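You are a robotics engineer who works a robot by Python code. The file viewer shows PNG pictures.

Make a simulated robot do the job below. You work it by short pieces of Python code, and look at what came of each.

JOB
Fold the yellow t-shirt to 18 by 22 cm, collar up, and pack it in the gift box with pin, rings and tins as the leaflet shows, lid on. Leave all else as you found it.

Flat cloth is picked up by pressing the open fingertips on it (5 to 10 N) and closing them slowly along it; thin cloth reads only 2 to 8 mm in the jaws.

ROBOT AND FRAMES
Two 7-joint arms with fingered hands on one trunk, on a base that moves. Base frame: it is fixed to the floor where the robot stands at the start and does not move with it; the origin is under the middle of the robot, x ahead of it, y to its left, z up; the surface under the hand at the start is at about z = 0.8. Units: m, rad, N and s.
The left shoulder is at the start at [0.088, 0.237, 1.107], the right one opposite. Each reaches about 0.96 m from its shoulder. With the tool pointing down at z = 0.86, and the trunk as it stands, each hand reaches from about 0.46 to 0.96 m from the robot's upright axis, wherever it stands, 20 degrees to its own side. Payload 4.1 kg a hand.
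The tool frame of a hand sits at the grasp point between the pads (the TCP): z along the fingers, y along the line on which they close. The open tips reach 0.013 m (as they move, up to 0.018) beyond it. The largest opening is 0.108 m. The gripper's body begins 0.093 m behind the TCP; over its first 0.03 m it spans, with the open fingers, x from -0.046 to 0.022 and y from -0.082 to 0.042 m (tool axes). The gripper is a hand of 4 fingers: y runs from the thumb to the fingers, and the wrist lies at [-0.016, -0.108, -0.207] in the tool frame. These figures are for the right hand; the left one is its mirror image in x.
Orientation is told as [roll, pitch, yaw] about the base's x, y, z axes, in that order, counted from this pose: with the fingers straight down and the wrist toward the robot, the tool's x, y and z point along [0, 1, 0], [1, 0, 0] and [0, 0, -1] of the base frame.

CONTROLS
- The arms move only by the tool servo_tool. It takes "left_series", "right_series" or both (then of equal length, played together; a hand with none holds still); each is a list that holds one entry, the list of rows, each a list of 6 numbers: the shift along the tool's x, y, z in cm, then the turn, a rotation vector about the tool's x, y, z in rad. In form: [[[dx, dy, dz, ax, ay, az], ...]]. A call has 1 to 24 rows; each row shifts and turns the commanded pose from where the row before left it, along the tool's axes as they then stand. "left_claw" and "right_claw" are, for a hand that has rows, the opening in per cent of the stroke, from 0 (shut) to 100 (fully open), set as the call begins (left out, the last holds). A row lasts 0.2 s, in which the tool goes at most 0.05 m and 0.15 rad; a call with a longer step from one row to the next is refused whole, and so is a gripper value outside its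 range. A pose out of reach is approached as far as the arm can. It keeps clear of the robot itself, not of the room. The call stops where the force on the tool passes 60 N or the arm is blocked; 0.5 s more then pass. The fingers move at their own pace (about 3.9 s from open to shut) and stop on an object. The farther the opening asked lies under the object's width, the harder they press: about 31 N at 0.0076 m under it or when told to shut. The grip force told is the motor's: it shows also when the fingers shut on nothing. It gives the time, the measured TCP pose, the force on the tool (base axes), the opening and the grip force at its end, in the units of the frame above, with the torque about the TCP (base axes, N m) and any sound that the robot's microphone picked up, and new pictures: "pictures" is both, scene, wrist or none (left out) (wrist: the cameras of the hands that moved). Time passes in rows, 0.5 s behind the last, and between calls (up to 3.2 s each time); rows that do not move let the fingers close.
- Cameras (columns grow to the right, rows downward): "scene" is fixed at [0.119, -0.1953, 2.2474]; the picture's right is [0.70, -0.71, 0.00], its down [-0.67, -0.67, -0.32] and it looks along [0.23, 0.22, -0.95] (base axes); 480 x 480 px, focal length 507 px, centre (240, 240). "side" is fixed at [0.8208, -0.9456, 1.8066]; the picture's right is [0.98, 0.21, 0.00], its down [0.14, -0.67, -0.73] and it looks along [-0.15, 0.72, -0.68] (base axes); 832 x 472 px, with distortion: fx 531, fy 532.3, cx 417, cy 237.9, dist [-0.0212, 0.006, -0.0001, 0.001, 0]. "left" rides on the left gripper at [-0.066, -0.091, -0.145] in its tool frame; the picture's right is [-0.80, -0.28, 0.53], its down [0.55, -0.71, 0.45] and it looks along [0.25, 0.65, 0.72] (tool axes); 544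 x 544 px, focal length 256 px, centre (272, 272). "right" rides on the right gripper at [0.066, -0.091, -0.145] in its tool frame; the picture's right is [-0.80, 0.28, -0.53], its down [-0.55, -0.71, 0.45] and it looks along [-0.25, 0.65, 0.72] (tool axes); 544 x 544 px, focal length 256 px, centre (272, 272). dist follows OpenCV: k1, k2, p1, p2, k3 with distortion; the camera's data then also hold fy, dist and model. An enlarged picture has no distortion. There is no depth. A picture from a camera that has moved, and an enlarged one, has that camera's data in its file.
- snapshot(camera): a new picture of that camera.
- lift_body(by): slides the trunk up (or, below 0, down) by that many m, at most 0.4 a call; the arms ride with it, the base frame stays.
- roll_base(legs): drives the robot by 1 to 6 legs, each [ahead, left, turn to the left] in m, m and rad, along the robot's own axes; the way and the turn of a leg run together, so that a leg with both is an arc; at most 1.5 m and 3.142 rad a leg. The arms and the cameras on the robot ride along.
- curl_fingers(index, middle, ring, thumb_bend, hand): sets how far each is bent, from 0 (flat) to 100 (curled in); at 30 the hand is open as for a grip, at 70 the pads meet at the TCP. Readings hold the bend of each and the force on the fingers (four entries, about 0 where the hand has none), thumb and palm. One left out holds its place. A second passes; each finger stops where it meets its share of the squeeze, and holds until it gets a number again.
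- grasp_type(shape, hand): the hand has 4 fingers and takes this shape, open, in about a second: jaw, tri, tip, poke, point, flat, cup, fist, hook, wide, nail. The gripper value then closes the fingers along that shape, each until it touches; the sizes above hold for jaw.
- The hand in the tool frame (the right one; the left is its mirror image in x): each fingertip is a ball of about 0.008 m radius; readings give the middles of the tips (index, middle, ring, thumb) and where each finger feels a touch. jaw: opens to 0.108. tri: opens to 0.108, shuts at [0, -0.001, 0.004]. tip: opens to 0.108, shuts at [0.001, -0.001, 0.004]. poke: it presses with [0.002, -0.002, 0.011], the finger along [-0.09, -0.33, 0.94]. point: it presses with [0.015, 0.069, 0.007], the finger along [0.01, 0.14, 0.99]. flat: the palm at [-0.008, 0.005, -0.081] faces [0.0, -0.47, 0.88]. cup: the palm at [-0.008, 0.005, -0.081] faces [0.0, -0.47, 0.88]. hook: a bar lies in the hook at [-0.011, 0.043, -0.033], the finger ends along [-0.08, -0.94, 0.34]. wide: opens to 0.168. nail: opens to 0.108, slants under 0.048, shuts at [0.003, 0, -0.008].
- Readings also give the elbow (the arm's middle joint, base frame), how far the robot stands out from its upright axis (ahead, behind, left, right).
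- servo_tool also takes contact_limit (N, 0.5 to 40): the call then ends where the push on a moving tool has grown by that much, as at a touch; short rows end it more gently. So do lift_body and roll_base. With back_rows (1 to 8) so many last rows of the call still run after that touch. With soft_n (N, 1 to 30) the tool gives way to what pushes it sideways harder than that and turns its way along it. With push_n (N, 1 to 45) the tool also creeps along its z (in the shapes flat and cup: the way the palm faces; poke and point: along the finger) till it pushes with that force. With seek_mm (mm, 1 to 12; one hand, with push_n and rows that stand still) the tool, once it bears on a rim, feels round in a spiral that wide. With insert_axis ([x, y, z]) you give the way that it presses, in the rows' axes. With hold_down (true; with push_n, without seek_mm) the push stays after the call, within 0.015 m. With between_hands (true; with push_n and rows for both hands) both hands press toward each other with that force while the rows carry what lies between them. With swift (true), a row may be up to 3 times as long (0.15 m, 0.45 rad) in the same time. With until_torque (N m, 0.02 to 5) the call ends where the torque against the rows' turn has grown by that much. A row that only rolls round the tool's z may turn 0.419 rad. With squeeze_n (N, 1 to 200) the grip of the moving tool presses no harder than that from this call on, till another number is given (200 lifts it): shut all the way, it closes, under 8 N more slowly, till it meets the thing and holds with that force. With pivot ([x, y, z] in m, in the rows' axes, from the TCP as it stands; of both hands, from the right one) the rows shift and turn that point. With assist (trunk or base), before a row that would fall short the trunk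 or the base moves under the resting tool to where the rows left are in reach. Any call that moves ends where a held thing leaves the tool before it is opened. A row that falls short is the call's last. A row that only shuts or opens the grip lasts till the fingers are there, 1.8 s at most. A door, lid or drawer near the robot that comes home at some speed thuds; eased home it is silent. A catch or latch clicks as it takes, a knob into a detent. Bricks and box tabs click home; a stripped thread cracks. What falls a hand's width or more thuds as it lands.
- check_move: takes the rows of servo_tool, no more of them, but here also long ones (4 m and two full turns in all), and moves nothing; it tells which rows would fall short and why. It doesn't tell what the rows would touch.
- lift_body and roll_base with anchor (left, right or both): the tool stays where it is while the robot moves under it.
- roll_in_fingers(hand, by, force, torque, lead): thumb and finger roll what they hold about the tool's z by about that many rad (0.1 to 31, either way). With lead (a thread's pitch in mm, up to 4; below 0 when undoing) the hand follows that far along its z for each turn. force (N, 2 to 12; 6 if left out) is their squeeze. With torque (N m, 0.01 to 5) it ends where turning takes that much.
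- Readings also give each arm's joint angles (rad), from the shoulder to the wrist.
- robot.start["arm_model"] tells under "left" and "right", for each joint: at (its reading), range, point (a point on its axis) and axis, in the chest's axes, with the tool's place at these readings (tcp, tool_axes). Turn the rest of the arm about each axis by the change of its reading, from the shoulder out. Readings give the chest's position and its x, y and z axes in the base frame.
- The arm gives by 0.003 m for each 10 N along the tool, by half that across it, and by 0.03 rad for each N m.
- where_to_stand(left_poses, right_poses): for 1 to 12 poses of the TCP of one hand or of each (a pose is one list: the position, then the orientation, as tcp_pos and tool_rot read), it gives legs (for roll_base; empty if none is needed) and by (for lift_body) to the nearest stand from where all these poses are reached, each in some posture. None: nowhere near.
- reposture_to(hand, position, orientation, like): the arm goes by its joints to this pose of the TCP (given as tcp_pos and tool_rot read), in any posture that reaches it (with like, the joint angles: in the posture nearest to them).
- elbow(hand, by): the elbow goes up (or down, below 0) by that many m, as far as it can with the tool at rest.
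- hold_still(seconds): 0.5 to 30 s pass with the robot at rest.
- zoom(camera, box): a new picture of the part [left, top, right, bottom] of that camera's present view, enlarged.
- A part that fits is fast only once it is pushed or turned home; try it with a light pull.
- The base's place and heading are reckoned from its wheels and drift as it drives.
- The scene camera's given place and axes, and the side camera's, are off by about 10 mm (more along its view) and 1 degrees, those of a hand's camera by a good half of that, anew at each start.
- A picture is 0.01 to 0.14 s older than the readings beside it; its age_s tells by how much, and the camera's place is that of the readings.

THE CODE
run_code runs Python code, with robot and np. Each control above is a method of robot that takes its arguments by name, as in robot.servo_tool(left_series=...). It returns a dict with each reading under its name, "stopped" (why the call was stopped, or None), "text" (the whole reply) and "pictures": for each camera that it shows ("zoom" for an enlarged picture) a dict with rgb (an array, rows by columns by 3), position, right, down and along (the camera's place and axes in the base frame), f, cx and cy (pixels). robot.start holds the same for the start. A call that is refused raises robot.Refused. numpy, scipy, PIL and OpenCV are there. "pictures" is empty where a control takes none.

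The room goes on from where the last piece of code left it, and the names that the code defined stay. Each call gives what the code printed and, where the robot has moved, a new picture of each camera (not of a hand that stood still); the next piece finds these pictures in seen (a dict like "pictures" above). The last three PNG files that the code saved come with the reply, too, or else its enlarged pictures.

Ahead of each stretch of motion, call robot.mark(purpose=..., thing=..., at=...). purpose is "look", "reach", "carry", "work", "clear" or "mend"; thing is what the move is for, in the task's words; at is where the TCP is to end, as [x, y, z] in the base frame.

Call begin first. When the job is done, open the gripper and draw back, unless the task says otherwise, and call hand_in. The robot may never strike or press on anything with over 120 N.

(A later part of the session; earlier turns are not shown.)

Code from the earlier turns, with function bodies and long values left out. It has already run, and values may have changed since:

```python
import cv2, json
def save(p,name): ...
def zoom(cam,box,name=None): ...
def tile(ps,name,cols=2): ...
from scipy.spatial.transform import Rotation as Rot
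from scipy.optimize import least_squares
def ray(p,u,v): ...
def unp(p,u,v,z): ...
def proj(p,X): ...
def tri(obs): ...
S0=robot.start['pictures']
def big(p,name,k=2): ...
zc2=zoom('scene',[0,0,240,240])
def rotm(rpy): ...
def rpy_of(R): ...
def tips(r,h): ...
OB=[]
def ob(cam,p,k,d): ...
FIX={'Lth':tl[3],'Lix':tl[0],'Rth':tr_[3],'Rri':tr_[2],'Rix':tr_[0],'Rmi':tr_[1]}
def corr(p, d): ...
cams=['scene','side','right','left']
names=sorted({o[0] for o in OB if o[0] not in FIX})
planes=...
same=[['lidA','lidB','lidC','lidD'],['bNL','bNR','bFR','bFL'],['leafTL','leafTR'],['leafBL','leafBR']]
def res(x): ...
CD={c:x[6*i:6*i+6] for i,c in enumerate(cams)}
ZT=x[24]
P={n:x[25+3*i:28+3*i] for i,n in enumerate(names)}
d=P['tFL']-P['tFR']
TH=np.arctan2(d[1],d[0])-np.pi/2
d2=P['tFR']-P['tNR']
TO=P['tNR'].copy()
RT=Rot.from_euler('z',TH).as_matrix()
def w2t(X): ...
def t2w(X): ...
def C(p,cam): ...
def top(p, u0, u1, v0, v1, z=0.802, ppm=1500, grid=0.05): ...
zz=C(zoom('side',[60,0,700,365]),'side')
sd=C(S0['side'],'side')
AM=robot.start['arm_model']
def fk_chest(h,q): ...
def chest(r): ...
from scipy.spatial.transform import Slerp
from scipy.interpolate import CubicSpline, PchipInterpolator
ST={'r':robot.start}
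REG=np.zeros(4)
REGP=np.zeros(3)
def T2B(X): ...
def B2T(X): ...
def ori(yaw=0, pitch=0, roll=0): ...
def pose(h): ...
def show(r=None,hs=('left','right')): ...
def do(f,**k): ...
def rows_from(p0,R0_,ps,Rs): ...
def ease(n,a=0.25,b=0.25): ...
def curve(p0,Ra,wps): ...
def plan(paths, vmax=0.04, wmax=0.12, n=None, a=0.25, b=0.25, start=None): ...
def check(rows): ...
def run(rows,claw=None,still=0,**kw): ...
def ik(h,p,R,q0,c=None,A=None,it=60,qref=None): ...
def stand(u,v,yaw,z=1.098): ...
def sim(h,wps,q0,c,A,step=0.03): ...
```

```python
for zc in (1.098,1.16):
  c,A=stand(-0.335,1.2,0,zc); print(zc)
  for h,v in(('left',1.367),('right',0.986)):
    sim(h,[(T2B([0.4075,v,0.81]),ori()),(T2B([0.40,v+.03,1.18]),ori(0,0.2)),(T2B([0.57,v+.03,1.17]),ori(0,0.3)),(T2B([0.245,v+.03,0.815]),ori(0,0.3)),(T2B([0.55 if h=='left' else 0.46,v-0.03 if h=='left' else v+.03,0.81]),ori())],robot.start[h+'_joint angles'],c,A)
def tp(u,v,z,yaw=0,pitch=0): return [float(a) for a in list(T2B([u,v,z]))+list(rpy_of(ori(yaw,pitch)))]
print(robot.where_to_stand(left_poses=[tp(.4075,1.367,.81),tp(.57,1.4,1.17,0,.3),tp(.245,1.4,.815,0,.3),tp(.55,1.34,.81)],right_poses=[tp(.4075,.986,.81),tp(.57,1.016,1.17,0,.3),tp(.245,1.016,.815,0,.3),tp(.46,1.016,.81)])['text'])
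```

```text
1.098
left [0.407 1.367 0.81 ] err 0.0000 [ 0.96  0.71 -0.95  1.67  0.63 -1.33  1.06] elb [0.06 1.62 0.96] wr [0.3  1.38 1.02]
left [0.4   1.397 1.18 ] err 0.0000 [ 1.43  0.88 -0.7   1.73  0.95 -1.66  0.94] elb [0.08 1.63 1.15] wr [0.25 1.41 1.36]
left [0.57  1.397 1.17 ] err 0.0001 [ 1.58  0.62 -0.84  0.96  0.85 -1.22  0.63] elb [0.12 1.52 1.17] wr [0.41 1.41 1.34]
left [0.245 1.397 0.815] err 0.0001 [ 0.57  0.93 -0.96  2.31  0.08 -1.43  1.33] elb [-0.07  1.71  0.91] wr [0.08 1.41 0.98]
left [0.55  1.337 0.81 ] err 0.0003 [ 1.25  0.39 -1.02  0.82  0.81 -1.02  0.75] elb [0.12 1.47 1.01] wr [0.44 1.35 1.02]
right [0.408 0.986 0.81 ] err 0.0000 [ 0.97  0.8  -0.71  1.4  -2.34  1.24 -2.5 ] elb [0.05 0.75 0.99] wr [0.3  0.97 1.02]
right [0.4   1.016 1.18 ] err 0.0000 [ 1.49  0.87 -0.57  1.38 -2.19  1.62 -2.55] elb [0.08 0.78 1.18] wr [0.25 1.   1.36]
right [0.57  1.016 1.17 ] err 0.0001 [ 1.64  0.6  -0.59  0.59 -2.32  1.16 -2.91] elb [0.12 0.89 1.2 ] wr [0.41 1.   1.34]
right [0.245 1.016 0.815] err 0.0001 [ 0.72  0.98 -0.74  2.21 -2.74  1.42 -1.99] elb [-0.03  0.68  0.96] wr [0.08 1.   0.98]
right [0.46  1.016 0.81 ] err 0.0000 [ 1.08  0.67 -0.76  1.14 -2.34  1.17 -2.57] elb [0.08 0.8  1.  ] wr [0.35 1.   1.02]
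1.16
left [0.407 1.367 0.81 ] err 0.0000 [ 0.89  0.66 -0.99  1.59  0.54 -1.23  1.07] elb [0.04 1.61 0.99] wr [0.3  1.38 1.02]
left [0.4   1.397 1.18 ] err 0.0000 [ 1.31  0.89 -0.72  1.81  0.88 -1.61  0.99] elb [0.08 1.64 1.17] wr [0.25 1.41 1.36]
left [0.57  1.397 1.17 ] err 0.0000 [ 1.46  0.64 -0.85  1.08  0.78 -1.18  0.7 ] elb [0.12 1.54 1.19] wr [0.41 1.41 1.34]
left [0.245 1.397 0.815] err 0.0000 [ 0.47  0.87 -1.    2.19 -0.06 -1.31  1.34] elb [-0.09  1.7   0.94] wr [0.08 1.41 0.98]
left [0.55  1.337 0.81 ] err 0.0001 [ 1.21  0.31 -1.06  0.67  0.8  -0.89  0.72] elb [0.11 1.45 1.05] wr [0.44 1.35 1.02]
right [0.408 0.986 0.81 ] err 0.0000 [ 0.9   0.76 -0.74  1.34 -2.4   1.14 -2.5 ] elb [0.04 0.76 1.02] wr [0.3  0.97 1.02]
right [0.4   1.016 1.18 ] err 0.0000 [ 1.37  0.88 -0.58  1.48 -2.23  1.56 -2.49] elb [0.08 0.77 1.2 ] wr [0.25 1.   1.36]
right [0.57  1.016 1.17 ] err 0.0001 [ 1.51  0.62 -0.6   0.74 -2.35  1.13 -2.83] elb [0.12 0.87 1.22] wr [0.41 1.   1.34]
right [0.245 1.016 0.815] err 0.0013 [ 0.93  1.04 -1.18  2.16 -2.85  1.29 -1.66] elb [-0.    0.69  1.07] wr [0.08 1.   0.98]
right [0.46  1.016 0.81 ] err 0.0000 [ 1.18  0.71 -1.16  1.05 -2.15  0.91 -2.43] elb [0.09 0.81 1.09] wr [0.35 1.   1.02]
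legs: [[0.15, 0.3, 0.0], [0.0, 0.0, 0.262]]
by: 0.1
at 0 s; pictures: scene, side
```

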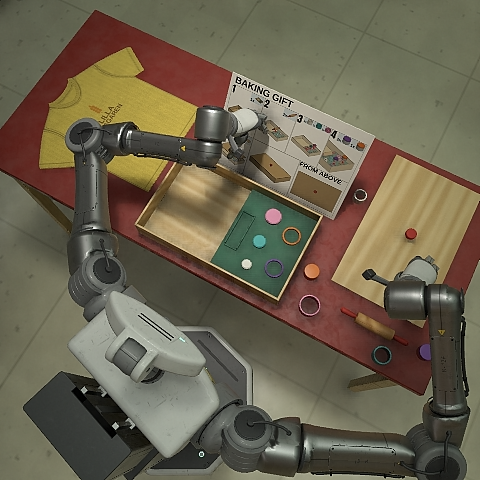

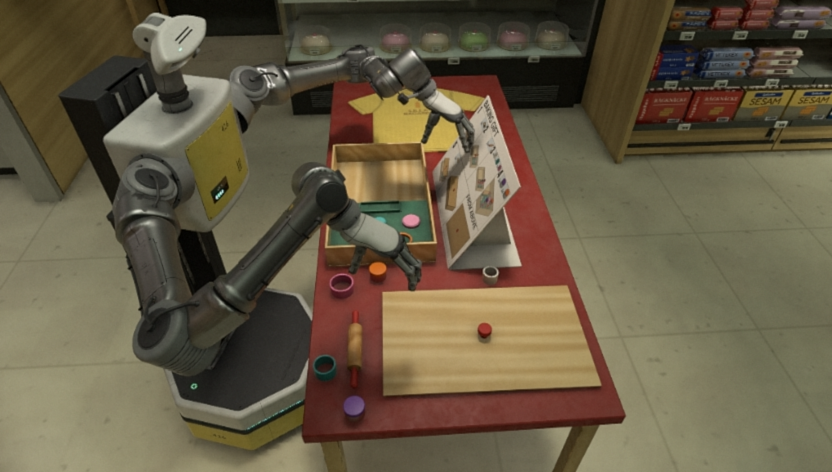

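```python
def leg_to(u,v,yaw,frm=None):
    x,y,h=frm if frm is not None else ST['r']['robot x, y, heading']
    t=T2B([u,v,0])[:2]; th=(yaw+TH+REG[3]-h+np.pi)%(2*np.pi)-np.pi
    d=np.array([[np.cos(h),np.sin(h)],[-np.sin(h),np.cos(h)]])@(t-[x,y])
    if abs(th)>1e-4:
        V=np.array([[np.sin(th),-(1-np.cos(th))],[1-np.cos(th),np.sin(th)]])/th; d=np.linalg.solve(V,d)
    return [float(d[0]),float(d[1]),float(th)]
def mark(purpose,thing,at): robot.mark(purpose=purpose,thing=thing,at=[float(a) for a in at])
mark('reach','yellow t-shirt',T2B([0.4075,1.367,0.81]))
r=do(robot.lift_body,by=0.06); show()
L=leg_to(-0.325,1.2,0); print(L)
r=do(robot.roll_base,legs=[L]); show(); print(r['text'])
x,y,h=r['robot x, y, heading']; print(B2T([x,y,0]),h-TH)
```

```text
t 1.3 stopped None {}
  left T [0.3549 0.7308 1.0413] rpy [ 0.002  0.002 -0.285] F [1.0, 2.2, 0.9] open 0.1075 grip 0.0 ff [0.0, 0.1, 0.1, 0.0, 0.0, 0.0]
  right T [0.1749 0.2118 1.0939] rpy [ 0.     0.004 -0.283] F [-0.2, -0.4, 0.3] open 0.1078 grip 0.0 ff [0.0, 0.1, 0.1, 0.0, 0.0, 0.0]
[-0.07004336127262341, 0.5645487638829993, 0.2828939647780553]
t 5.2 stopped None {}
  left T [0.3132 1.4856 1.0426] rpy [ 0.002  0.002 -0.007] F [1.2, 0.9, 1.6] open 0.1075 grip 0.0 ff [0.0, 0.0, 0.1, 0.1, 0.0, 0.0]
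  right T [0.2812 0.9372 1.0951] rpy [ 0.     0.002 -0.007] F [0.6, 0.5, 1.0] open 0.1078 grip 0.1 ff [0.1, 0.1, 0.0, 0.0, 0.0, 0.0]
time_s: 5.2
left_tcp_pos: [0.384, 1.0036, 1.0426]
left_tool_rot: [0.002, 0.002, 0.276]
left_ft_force: [1.2, 0.9, 1.6]
left_moment: [-0.02, 0.21, -0.16]
left_opening: 0.1075
left_grip_force: 0.0
left_shape: jaw
left_bend: [30.0, 30.0, 30.0, 30.0]
left_finger forces: [0.0, 0.0, 0.1, 0.1, 0.0, 0.0]
left_fingertips: [[-0.009, 0.0607, 0.0035], [0.0097, 0.0608, 0.0041], [0.0282, 0.0613, -0.0003], [0.0067, -0.0611, 0.0026]]
left_joint angles: [0.935, 1.176, -0.639, 2.161, 1.019, -1.541, 1.045]
left_elbow: [0.003, 1.161, 1.125]
right_tcp_pos: [0.5063, 0.4681, 1.0951]
right_tool_rot: [0.0, 0.002, 0.276]
right_ft_force: [0.6, 0.5, 1.0]
right_moment: [-0.17, 0.23, -0.01]
right_opening: 0.1078
right_grip_force: 0.1
right_shape: jaw
right_bend: [30.0, 30.0, 30.0, 30.0]
right_finger forces: [0.1, 0.1, 0.0, 0.0, 0.0, 0.0]
right_fingertips: [[0.0096, 0.0607, 0.0036], [-0.011, 0.0621, 0.0035], [-0.0278, 0.0618, -0.0001], [-0.007, -0.0608, 0.0025]]
right_joint angles: [1.098, 1.157, -0.492, 1.869, -1.976, 1.658, -2.367]
right_elbow: [0.32, 0.132, 1.164]
trunk travel left (down, up): [-0.667, 0.273]
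robot x, y, heading: [-0.1467, 0.5519, 0.276]
stands out: [0.72, 0.29, 0.62, 0.61]
chest position: [-0.1431, 0.5523, 1.1605]
chest axes: [[0.9621, 0.2726, -0.004], [-0.2726, 0.9621, 0.0], [0.0039, 0.001, 1.0]]
[-0.3225  1.2     0.    ] -0.006893964778055484
at 5 s; pictures: scene, right, left, side
```

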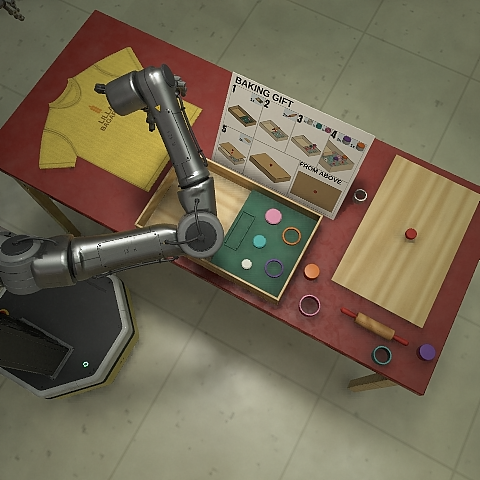

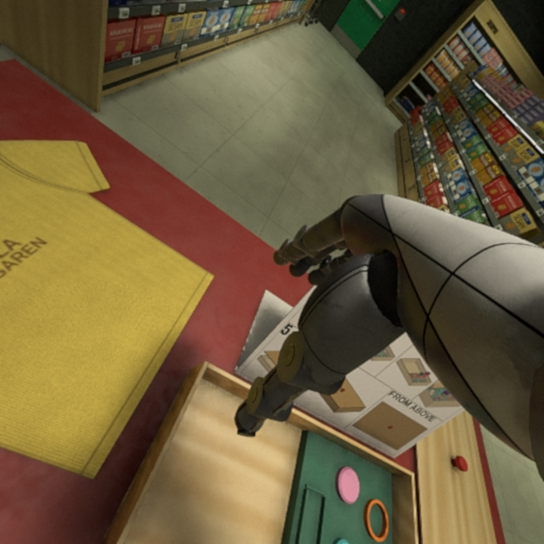

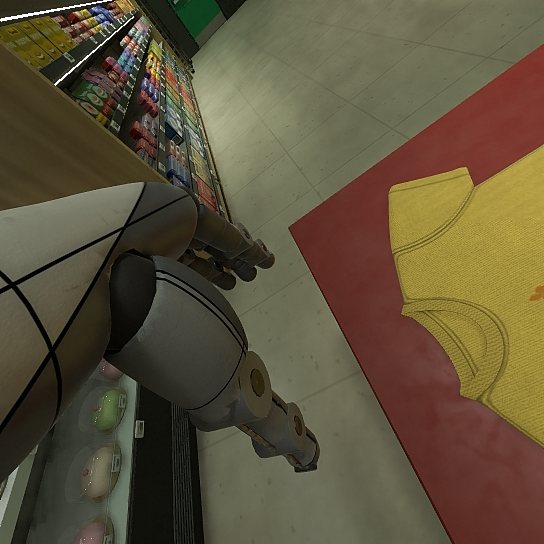

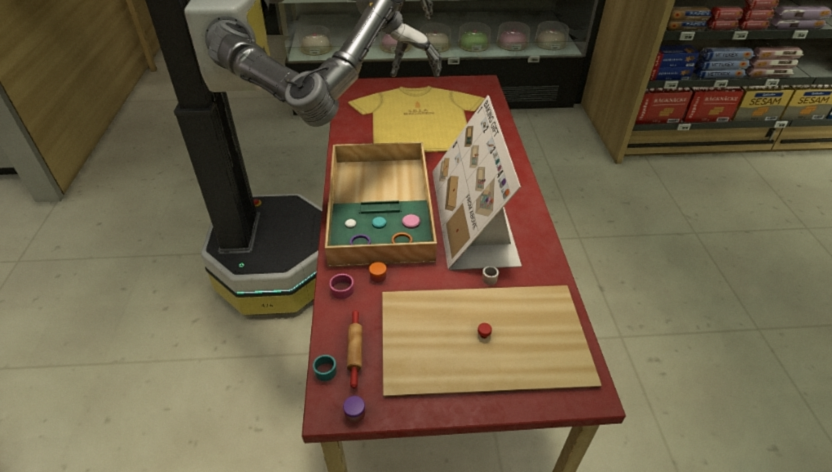

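```python
zleaf=zoom('scene',[205,65,385,225]); big(zleaf,'a.png',2)
zr3=zoom('right',[0,120,420,540]); big(zr3,'b.png',2.2)
zl3=zoom('left',[220,140,544,480]); big(zl3,'c.png',2.2)
S1=dict(seen)
```

```text
at 5 s; pictures: a.png, b.png, c.png
```

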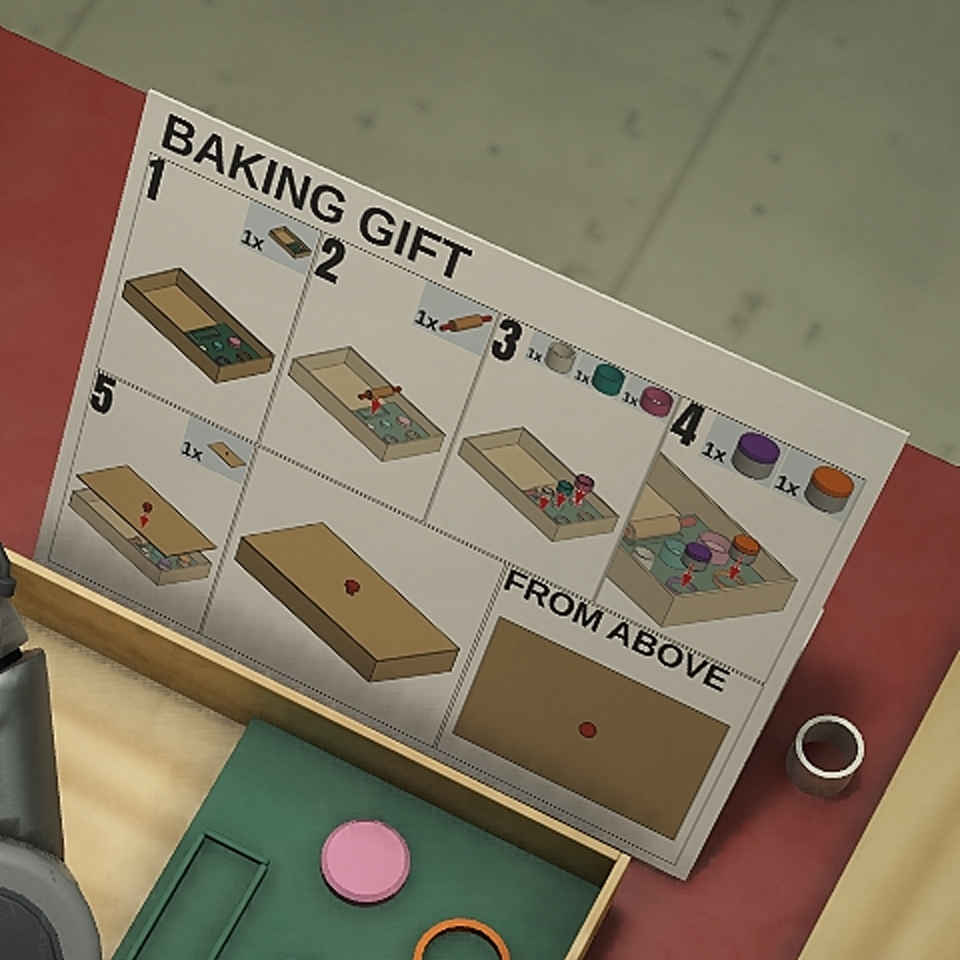

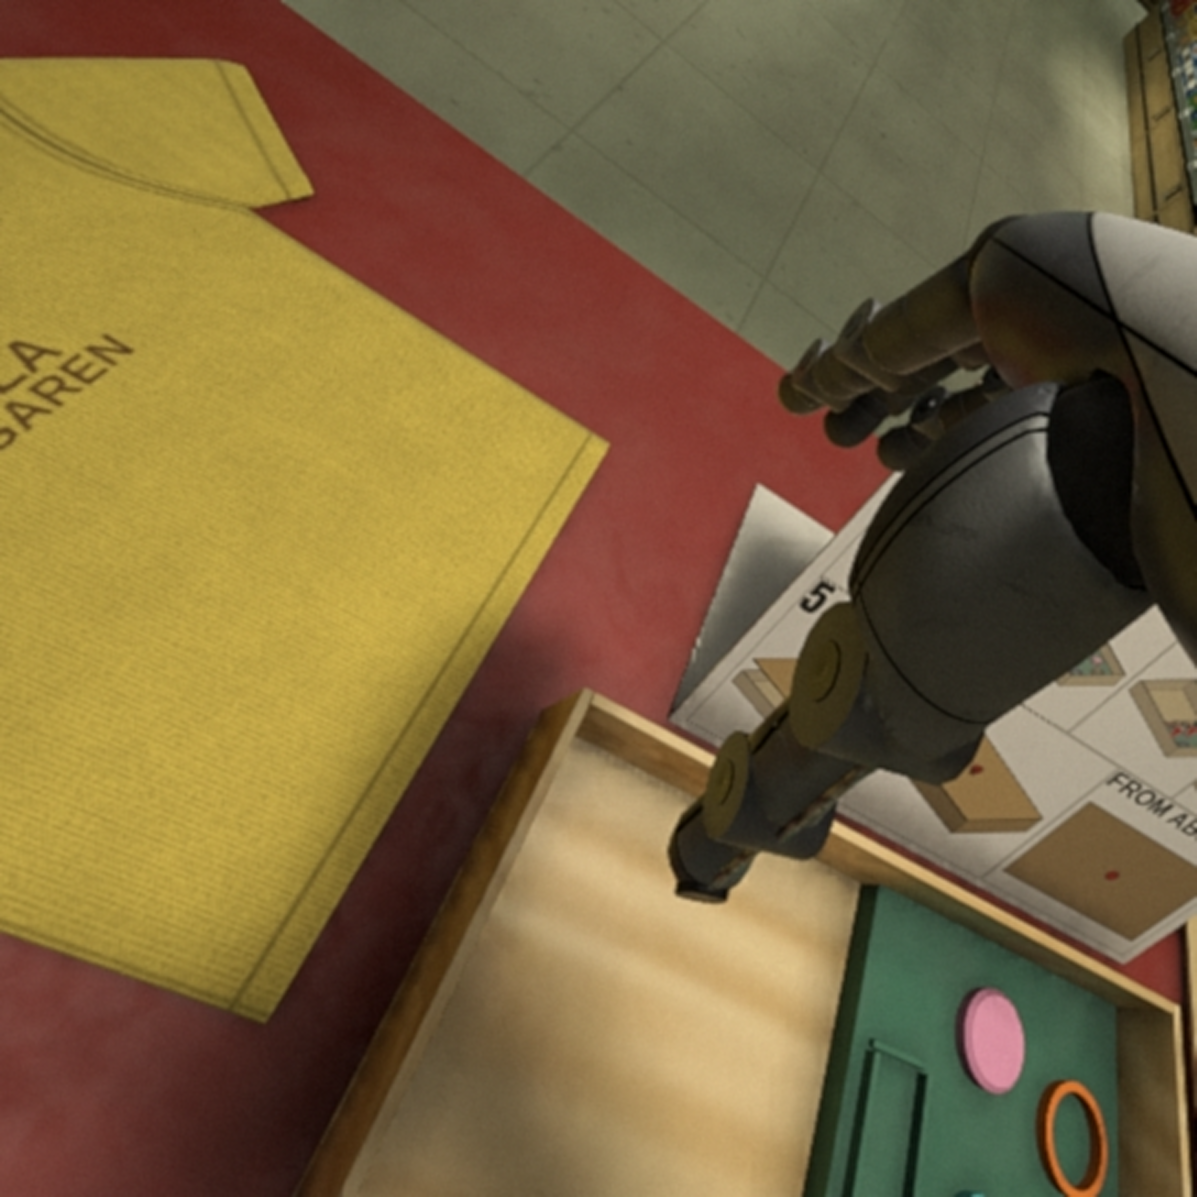

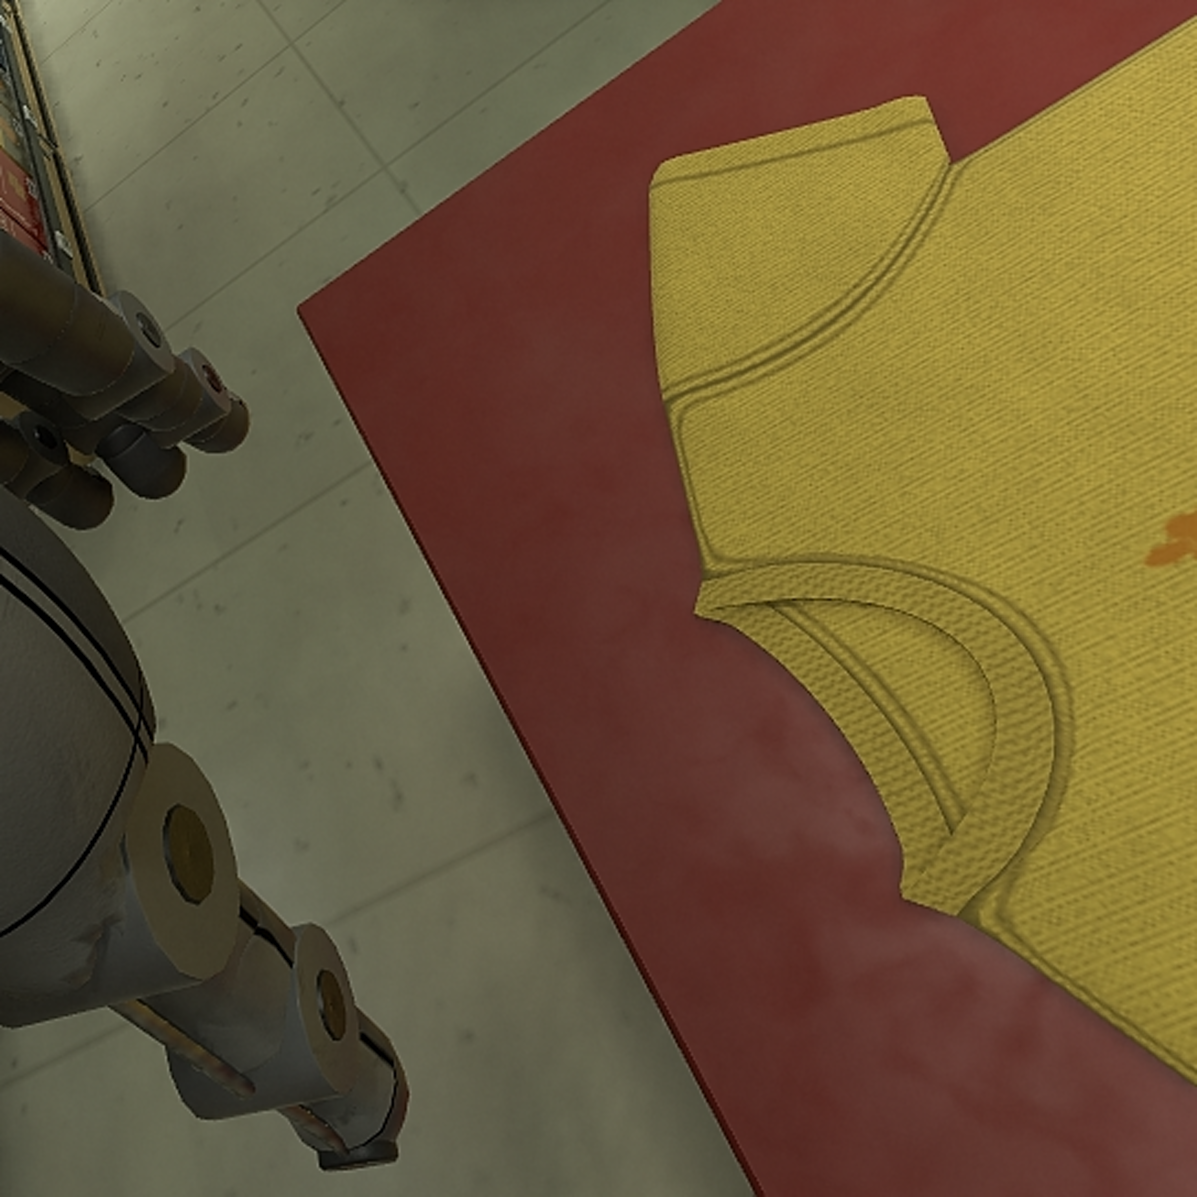

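```python
# observations now carry a stand index
OB2=[o+(0,) for o in OB]
FIX2={n:(X,0) for n,X in FIX.items()}
STP={0:np.zeros(3),1:np.array([*ST['r']['robot x, y, heading'][:2],0])}
def ob2(cam,p,k,d,s):
    for n,(u,v) in d.items(): OB2.append((n,cam,p,u/k,v/k,s))
ob2('right',zr3,2.2,dict(slF2=(314,193),armF=(252,210),hemF=(610,443),hemN=(267,1023),bFL=(585,687),leafBL=(669,719),leafBR=(1124,963),bFR=(1183,1010),pinkpeg=(997,1040)),1)
ob2('left',zl3,2.2,dict(tFL=(298,309),slF2=(924,95),armF=(951,164),colF=(694,613),colN=(902,897),Lix1=(219,422),Lmi1=(154,466),Lri1=(80,496)),1)
t=tips(ST['r'],'left'); FIX2.update(Lix1=(t[0],1),Lmi1=(t[1],1),Lri1=(t[2],1))
ob2('scene',S1['scene'],1,dict(hemF=(200.7,109.0)),1)
planes['shirt'][0].append('hemF')
def told2true(X,e,piv): return (X-piv-np.array([e[0],e[1],0]))@Rot.from_euler('z',e[2]).as_matrix()+piv
def true2told(X,e,piv): return (X-piv)@Rot.from_euler('z',e[2]).as_matrix().T+piv+np.array([e[0],e[1],0])
ODO={0:np.zeros(3)}
def bundle(verbose=True):
    global CD,ZT,P,ODO
    names=sorted({o[0] for o in OB2 if o[0] not in FIX2}); ns=len(STP)-1
    ini=[]
    for n in names:
        if n in P: ini.append(P[n])
        else:
            os_=[(corr(o[2],CD[o[1]]),o[3],o[4]) for o in OB2 if o[0]==n]
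            ini.append(tri(os_)[0] if len(os_)>1 else unp(*os_[0],0.8))
    k0=25+3*ns
    def un(x):
        return {c:x[6*i:6*i+6] for i,c in enumerate(cams)},x[24],{0:np.zeros(3),**{s:x[22+3*s:25+3*s] for s in range(1,ns+1)}},{n:x[k0+3*i:k0+3+3*i] for i,n in enumerate(names)}
    def res(x):
        D,zt,E,Q=un(x); r=[]; cache={}
        for n,c,p,u,v,s in OB2:
            if id(p) not in cache: cache[id(p)]=corr(p,D[c])
            q=cache[id(p)]
            X=told2true(FIX2[n][0],E[FIX2[n][1]],STP[FIX2[n][1]]) if n in FIX2 else Q[n]
            if c in('left','right'): X=true2told(X,E[s],STP[s])
            e=(proj(q,X)[0]-[u,v])/p['f']*np.linalg.norm(X-q['position'])
            r+=list(e/(0.0012 if n in FIX2 else 0.0008))
        for c in cams:
            s=1 if c in('scene','side') else 0.55
            r+=list(D[c][:3]/(np.array([.006,.006,.012])*s))+list(D[c][3:]/(0.011*s))
        for s in range(1,ns+1): r+=list(E[s]/[.02,.02,.03])
        for k,(nn,h) in planes.items(): r+=[(Q[n][2]-zt-h)/0.001 for n in nn]
        for g in same: r+=[(Q[n][2]-Q[g[0]][2])/0.0005 for n in g[1:]]
        return np.array(r)
    x0=np.concatenate([CD[c] for c in cams]+[[ZT]]+[ODO.get(s,ODO[max(ODO)]) for s in range(1,ns+1)]+ini)
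    sol=least_squares(res,x0,loss='soft_l1',x_scale=0.01,max_nfev=25)
    CD,ZT,ODO,P=un(sol.x); r=res(sol.x)
    print(CD,ZT,ODO,sol.cost)
    for i,o in enumerate(OB2):
        if np.abs(r[2*i:2*i+2]).max()>1.8: print(o[:2],o[5],r[2*i:2*i+2])
def use_stand(s):
    global REG,REGP
    REG=np.array([ODO[s][0],ODO[s][1],0,ODO[s][2]]); REGP=STP[s].copy()
import time; t0=time.time(); bundle(); print(time.time()-t0); use_stand(1)
for n in P: print(n,w2t(P[n]))
show()
```

```text
{'scene': array([ 0.0015,  0.0006,  0.023 ,  0.0006, -0.0038, -0.0012]), 'side': array([-0.0052,  0.0007,  0.0052, -0.0082,  0.0055, -0.006 ]), 'right': array([ 0.0013,  0.0001, -0.0014, -0.0128,  0.0067, -0.0067]), 'left': array([-0.0024,  0.0002,  0.0197,  0.0009, -0.0093, -0.0088])} 0.7994339759352017 {0: array([0., 0., 0.]), 1: array([ 0.0011, -0.0032, -0.0086])} 38.35632742837359
('tNR', 'side') 0 [ 2.1617 -0.0622]
('bFL', 'side') 0 [-0.3833 -2.3299]
('hemF', 'right') 1 [-3.8619 -0.0928]
('slF2', 'left') 1 [-0.4054  2.8651]
('hemF', 'scene') 1 [2.5074 0.1562]
5.923287391662598
armF [0.4879 1.2264 0.802 ]
armN [0.1503 1.2258 0.8024]
bFL [0.3101 0.9204 0.8691]
bFR [0.3084 0.4579 0.8698]
bNL [0.0274 0.9197 0.8696]
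bNR [0.0276 0.459  0.8695]
colF [0.3733 1.4161 0.8024]
colN [0.2649 1.4161 0.8021]
hemF [0.4833 0.9682 0.8032]
hemN [0.1523 0.9643 0.8023]
knob [0.3942 0.2116 0.8354]
leafBL [0.3371 0.8484 0.8035]
leafBR [0.3397 0.4272 0.8034]
leafFoot [0.5305 0.4283 0.8028]
leafTL [0.4863 0.8481 1.0653]
leafTR [0.4887 0.4284 1.0651]
lidA [0.1671 0.3546 0.8108]
lidB [0.6282 0.3477 0.8107]
lidC [0.6226 0.0662 0.8109]
lidD [0.1624 0.074  0.8108]
ot [0.157  0.4145 0.8342]
pinkpeg [0.2525 0.5882 0.8363]
pr [0.0675 0.3768 0.8281]
pt [0.1034 0.0423 0.8315]
slF1 [0.5803 1.3018 0.8029]
slF2 [0.5233 1.2111 0.804 ]
slN1 [0.0585 1.3045 0.8023]
slN2 [0.1137 1.2154 0.8024]
tFL [0.6583 1.4988 0.7992]
tFR [0.6555 0.0006 0.7986]
tNR [0.0005 0.0015 0.7991]
tr [0.0382 0.1452 0.8282]
wr [0.4388 0.3902 0.8298]
t 5.2 stopped None {}
  left T [0.3105 1.4944 1.0426] rpy [0.002 0.002 0.002] F [1.2, 0.9, 1.6] open 0.1075 grip 0.0 ff [0.0, 0.0, 0.1, 0.1, 0.0, 0.0]
  right T [0.2832 0.9458 1.0951] rpy [0.    0.002 0.002] F [0.6, 0.5, 1.0] open 0.1078 grip 0.1 ff [0.1, 0.1, 0.0, 0.0, 0.0, 0.0]
at 5 s; pictures: none, as the robot has not moved
```

```python
def Ct(p,cam):
    q=corr(p,CD[cam])
    if cam in('left','right'):
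        Rz=Rot.from_euler('z',REG[3]).as_matrix()
        q['position']=t2w(B2T(q['position']))
        for k in('right','down','along'): q[k]=Rz.T@q[k]
    return q
UC=0.319
gL=[UC+0.09,1.367,0.833]; gR=[UC+0.09,0.987,0.833]
rows,tr=plan({'left':[(T2B([0.395,1.385,0.92]),ori()),(T2B(gL),ori())],'right':[(T2B([0.395,0.987,0.93]),ori()),(T2B(gR),ori())]},vmax=0.03)
check(rows); print(len(rows['left']))
mark('reach','yellow t-shirt',T2B(gL))
r=run(rows,claw=45,still=2); show()
print(r['left_fingertips'],r['right_fingertips'],r['right_joint angles'],B2T(r['right_elbow']))
```

```text
['every row is in reach', 'left fingertips at the last pose, as now bent (base frame): [[0.574, 0.915, 0.83], [0.569, 0.933, 0.83], [0.565, 0.951, 0.834], [0.452, 0.897, 0.832]]', 'right fingertips at the last pose, as now bent (base frame): [[0.672, 0.567, 0.83], [0.678, 0.549, 0.83], [0.683, 0.531, 0.834], [0.558, 0.518, 0.832]]']
12
t 8.8 stopped None {}
  left T [0.4084 1.3666 0.8346] rpy [0.002 0.    0.002] F [0.6, 4.4, 2.1] open 0.0483 grip 0.1 ff [0.0, 0.0, 0.1, 0.1, 0.1, 0.1]
  right T [0.4082 0.9868 0.8341] rpy [0.    0.004 0.002] F [0.4, -0.5, 1.8] open 0.0482 grip 0.0 ff [0.0, 0.1, 0.1, 0.0, 0.1, 0.0]
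[[-0.0093, 0.0323, 0.003], [0.0103, 0.0318, 0.004], [0.0269, 0.0335, 0.0004], [0.0037, -0.0319, 0.0031]] [[0.007, 0.0317, 0.0041], [-0.0105, 0.0311, 0.0042], [-0.0275, 0.0331, -0.0003], [-0.0028, -0.0327, 0.0027]] [0.904, 0.815, -0.733, 1.456, -2.372, 1.203, -2.452] [0.0482 0.7469 1.033 ]
at 9 s; pictures: scene, right, left, side
```

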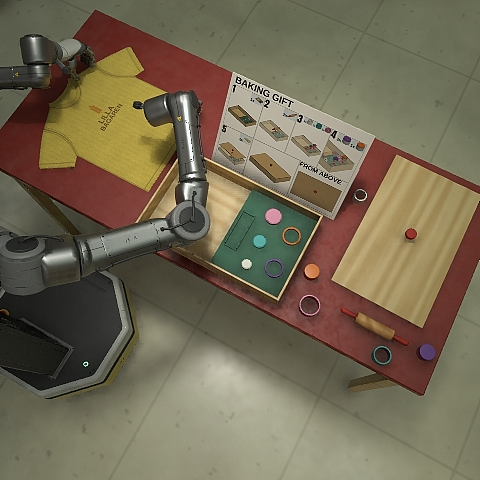

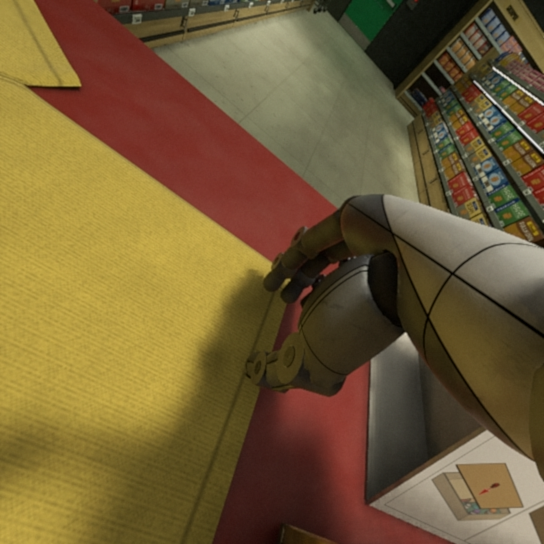

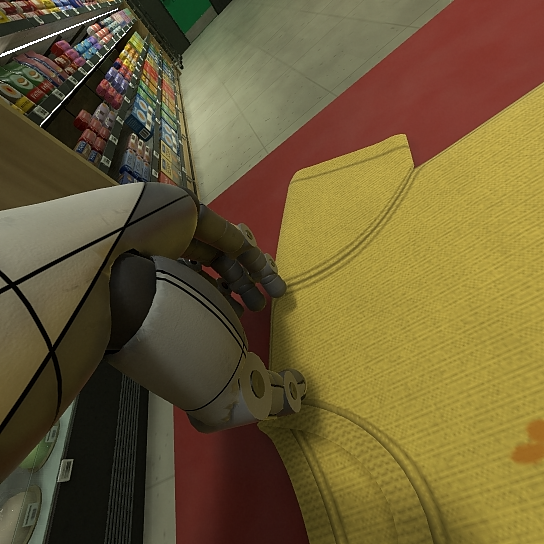

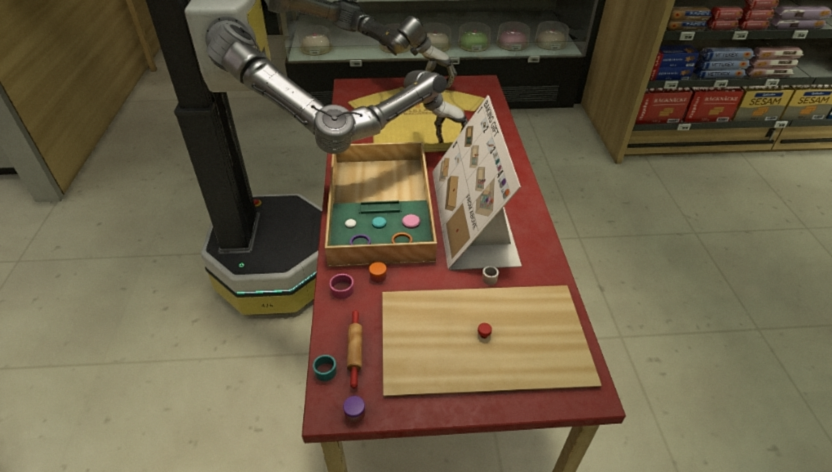

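```python
def toptips(h,p=None,z=0.803,w=0.12,ppm=3500,cam=None,ctr=None):
    cam=cam or h
    c=B2T(pose(h)[0]) if ctr is None else ctr; p=p or seen[cam]
    im=top(Ct(p,cam),c[0]-w,c[0]+w,c[1]-w,c[1]+w,z=z,ppm=ppm,grid=0.02)
    for t in B2T(tips(ST['r'],h)):
        cv2.circle(im,(int((c[1]+w-t[1])*ppm),int((c[0]+w-t[0])*ppm)),int(0.008*ppm),(0,0,255),1)
    return im
tile([toptips('left'),toptips('right')],'a.png')
zl4=zoom('left',[200,200,440,440]); zr4=zoom('right',[160,200,400,440])
for z,h in((zl4,'left'),(zr4,'right')):
    im=z['rgb'].copy()
    for q in proj(corr(z,CD[h]),tips(ST['r'],h)): cv2.circle(im,(int(q[0]),int(q[1])),3,(255,0,0),-1)
    for q in proj(z,tips(ST['r'],h)): cv2.circle(im,(int(q[0]),int(q[1])),3,(0,255,255),-1)
    z['im']=im
tile([zl4['im'],zr4['im']],'b.png')
```

```text
at 9 s; pictures: a.png, b.png
```

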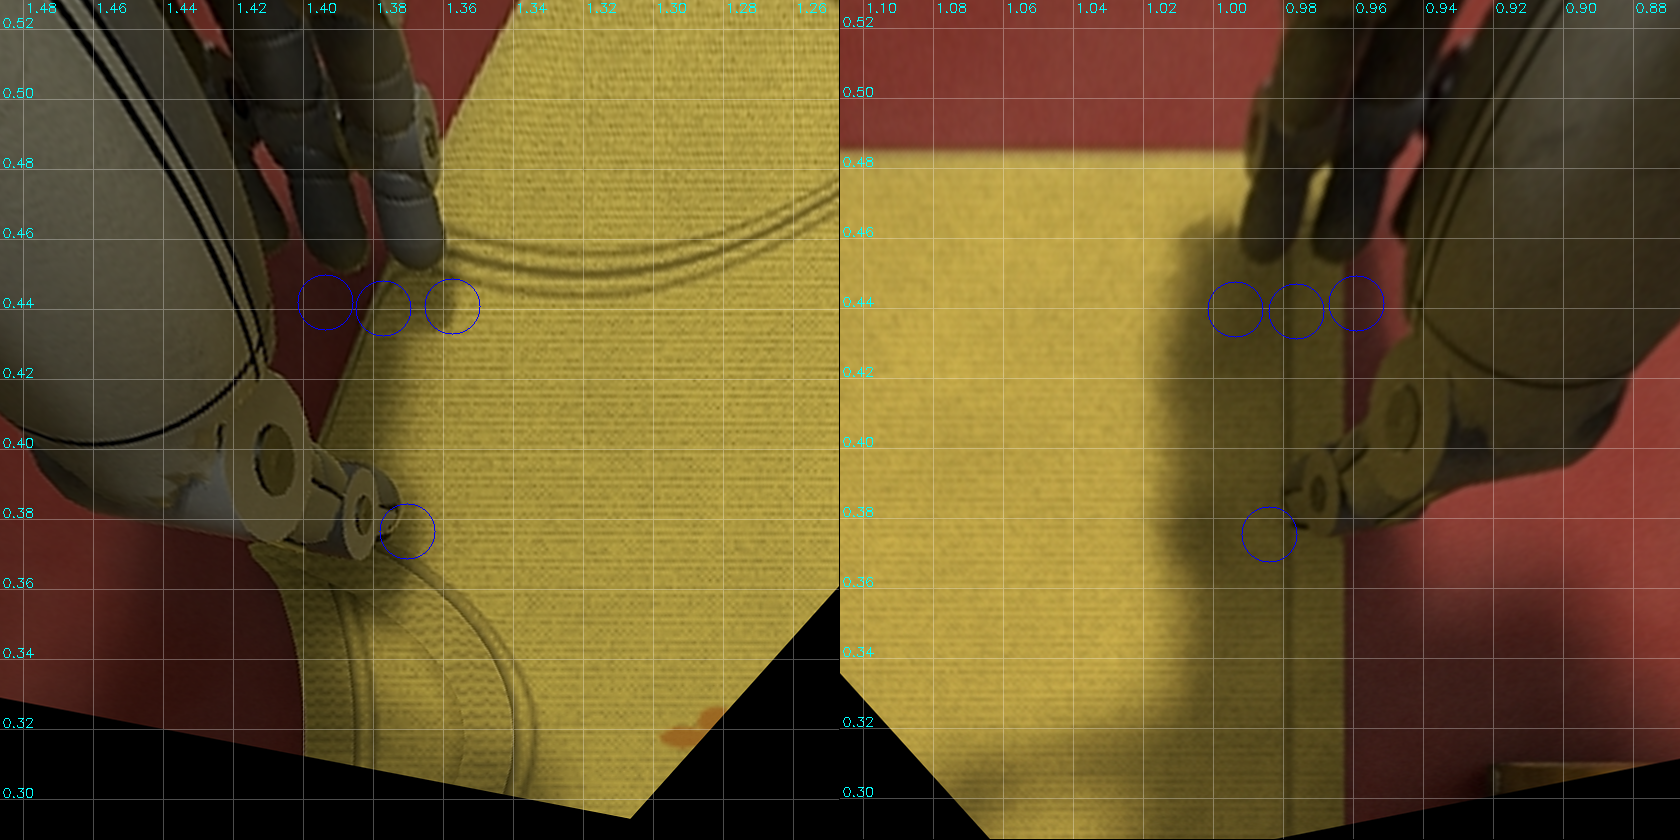

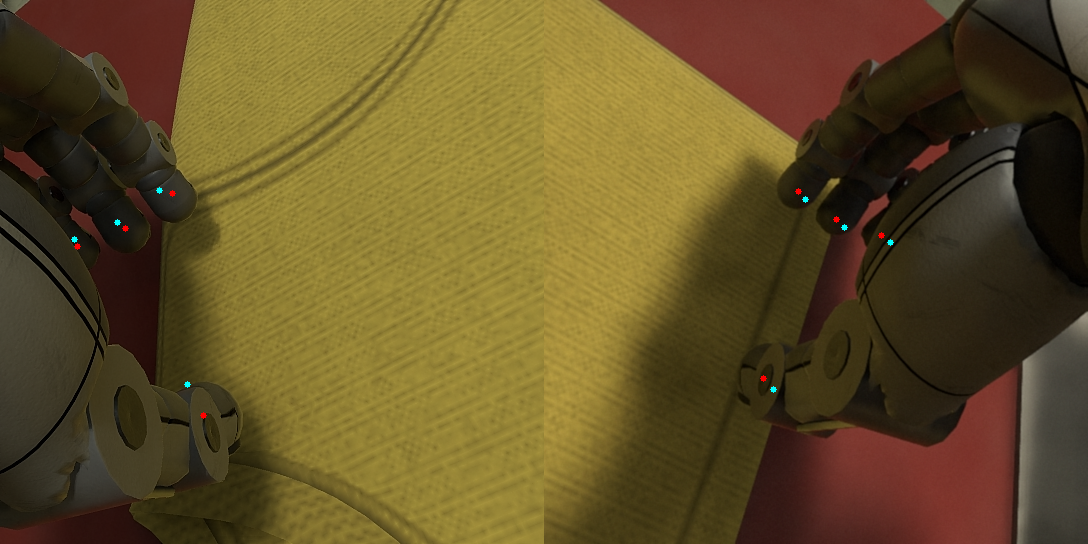

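```python
mark('reach','yellow t-shirt',T2B([UC+0.09,1.363,0.815]))
rows,_=plan({'left':[(T2B([UC+0.09,1.363,0.820]),ori())],'right':[(T2B([UC+0.09,0.987,0.820]),ori())]},n=2)
r=run(rows,still=6,push_n=7); show()
Z=[[0]*6]
r=run({'left':Z*11,'right':Z*11},claw=0,push_n=7); show(); print(r['text'])
```

```text
t 10.8 stopped None {}
  left T [0.4091 1.3633 0.8171] rpy [ 0.002  0.002 -0.   ] F [1.2, 4.7, 3.3] open 0.0483 grip 0.1 ff [0.0, 0.0, 0.0, 0.1, 0.1, 0.0]
  right T [0.4087 0.9875 0.8163] rpy [0.    0.004 0.002] F [0.4, 0.1, 2.3] open 0.0482 grip 0.1 ff [0.0, 0.1, 0.0, 0.0, 0.0, 0.0]
t 15.9 stopped None {}
  left T [0.4085 1.3624 0.8157] rpy [ 0.    -0.002 -0.   ] F [0.6, 3.8, 7.9] open 0.0 grip 30.8 ff [0.0, 0.1, 0.0, 0.1, 0.1, 0.0]
  right T [0.4088 0.9876 0.8147] rpy [0.002 0.002 0.002] F [-1.3, 0.6, 7.5] open 0.0 grip 31.3 ff [0.0, 0.0, 0.0, 0.0, 0.0, 0.0]
time_s: 15.9
left_tcp_pos: [0.5141, 0.9031, 0.8157]
left_tool_rot: [0.0, -0.002, 0.274]
left_ft_force: [0.6, 3.8, 7.9]
left_mean force: [0.91, 3.69, 6.97]
left_moment: [-0.6, 0.42, -0.43]
left_opening: 0.0
left_grip_force: 30.8
left_shape: jaw
left_bend: [70.0, 70.0, 71.0, 70.0]
left_finger forces: [0.0, 0.1, 0.0, 0.1, 0.1, 0.0]
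left_fingertips: [[-0.0092, 0.005, 0.0049], [0.008, 0.0046, 0.0052], [0.0266, 0.0017, 0.0007], [-0.0014, -0.0096, 0.0044]]
left_joint angles: [0.883, 0.682, -0.993, 1.667, 0.531, -1.276, 1.105]
left_elbow: [0.105, 1.053, 0.994]
right_tcp_pos: [0.6159, 0.5424, 0.8147]
right_tool_rot: [0.002, 0.002, 0.276]
right_ft_force: [-1.3, 0.6, 7.5]
right_mean force: [-1.26, 0.09, 6.9]
right_moment: [-0.01, -0.04, -0.14]
right_opening: 0.0
right_grip_force: 31.3
right_shape: jaw
right_bend: [70.0, 71.0, 72.0, 70.0]
right_finger forces: [0.0, 0.0, 0.0, 0.0, 0.0, 0.0]
right_fingertips: [[0.0089, 0.0032, 0.0058], [-0.0095, 0.0037, 0.0047], [-0.0276, -0.0001, 0.001], [-0.0004, -0.0107, 0.0048]]
right_joint angles: [0.888, 0.799, -0.75, 1.426, -2.388, 1.161, -2.452]
right_elbow: [0.332, 0.216, 1.025]
left joints allow a turn about the tool's z of: [2.094, -2.094]
right joints allow a turn about the tool's z of: [2.094, -0.349]
trunk travel left (down, up): [-0.667, 0.273]
robot x, y, heading: [-0.1467, 0.5519, 0.276]
stands out: [0.78, 0.29, 0.49, 0.54]
chest position: [-0.1443, 0.5518, 1.1599]
chest axes: [[0.9621, 0.2725, -0.0028], [-0.2725, 0.9621, 0.0002], [0.0027, 0.0006, 1.0]]
at 16 s; pictures: scene, right, left, side
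```

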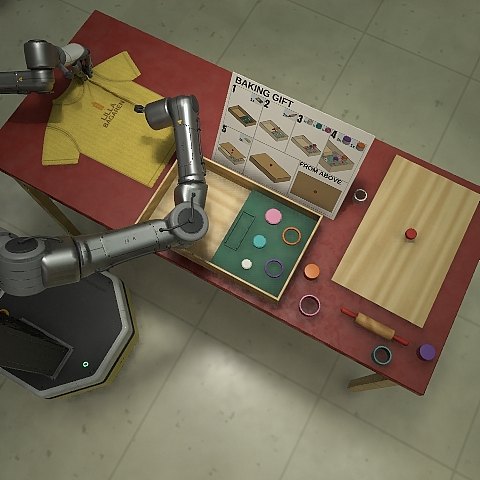

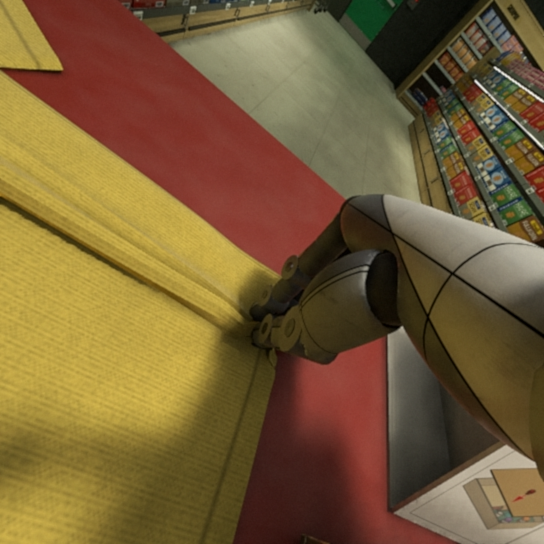

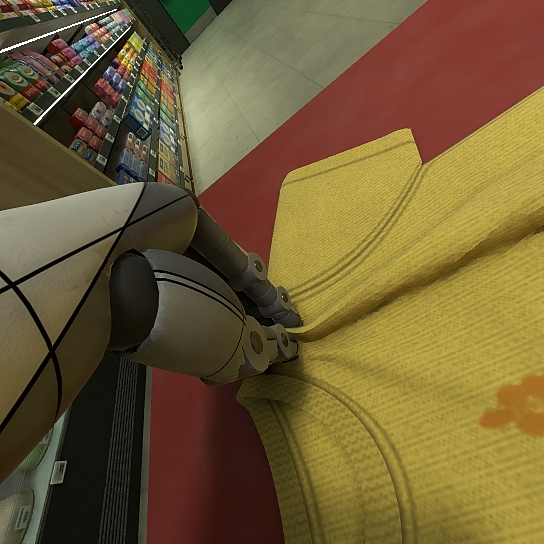

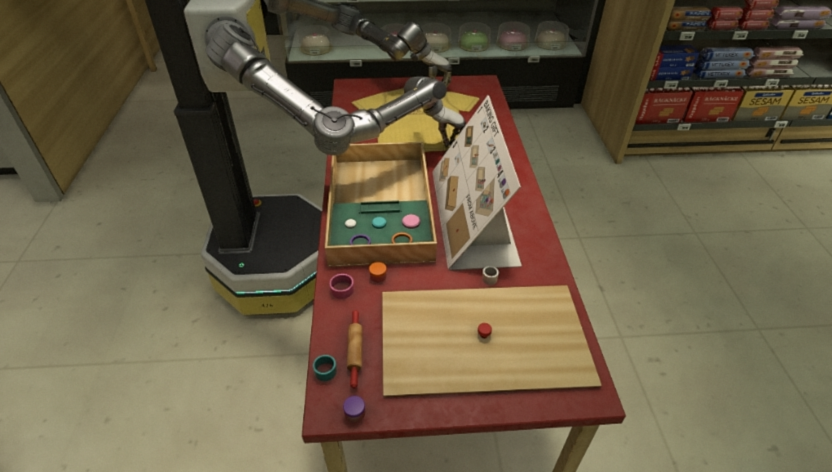

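```python
tile([zoom('left',[230,270,350,390]),zoom('right',[200,270,320,390])],'a.png')
save(top(Ct(zoom('scene',[0,0,240,240]),'scene'),-0.03,0.69,0.8,1.55),'b.png')
def both(wl):
    return {'left':[(T2B([u,1.363+dv,z]),ori(0,p)) for u,dv,z,p in wl],'right':[(T2B([u,0.9875+dv,z]),ori(0,p)) for u,dv,z,p in wl]}
rows,tr=plan(both([(0.41,0.005,0.90,0),(0.46,0.025,1.10,0.15),(0.565,0.03,1.165,0.3)]),vmax=0.025); print(len(rows['left'])); check(rows)
```

```text
20
['every row is in reach', 'left fingertips at the last pose, as now bent (base frame): [[0.664, 0.969, 1.158], [0.66, 0.986, 1.157], [0.65, 1.003, 1.161], [0.648, 0.973, 1.155]]', 'right fingertips at the last pose, as now bent (base frame): [[0.758, 0.622, 1.158], [0.764, 0.604, 1.159], [0.763, 0.586, 1.161], [0.747, 0.61, 1.155]]']
at 16 s; pictures: scene, side, a.png, b.png
```

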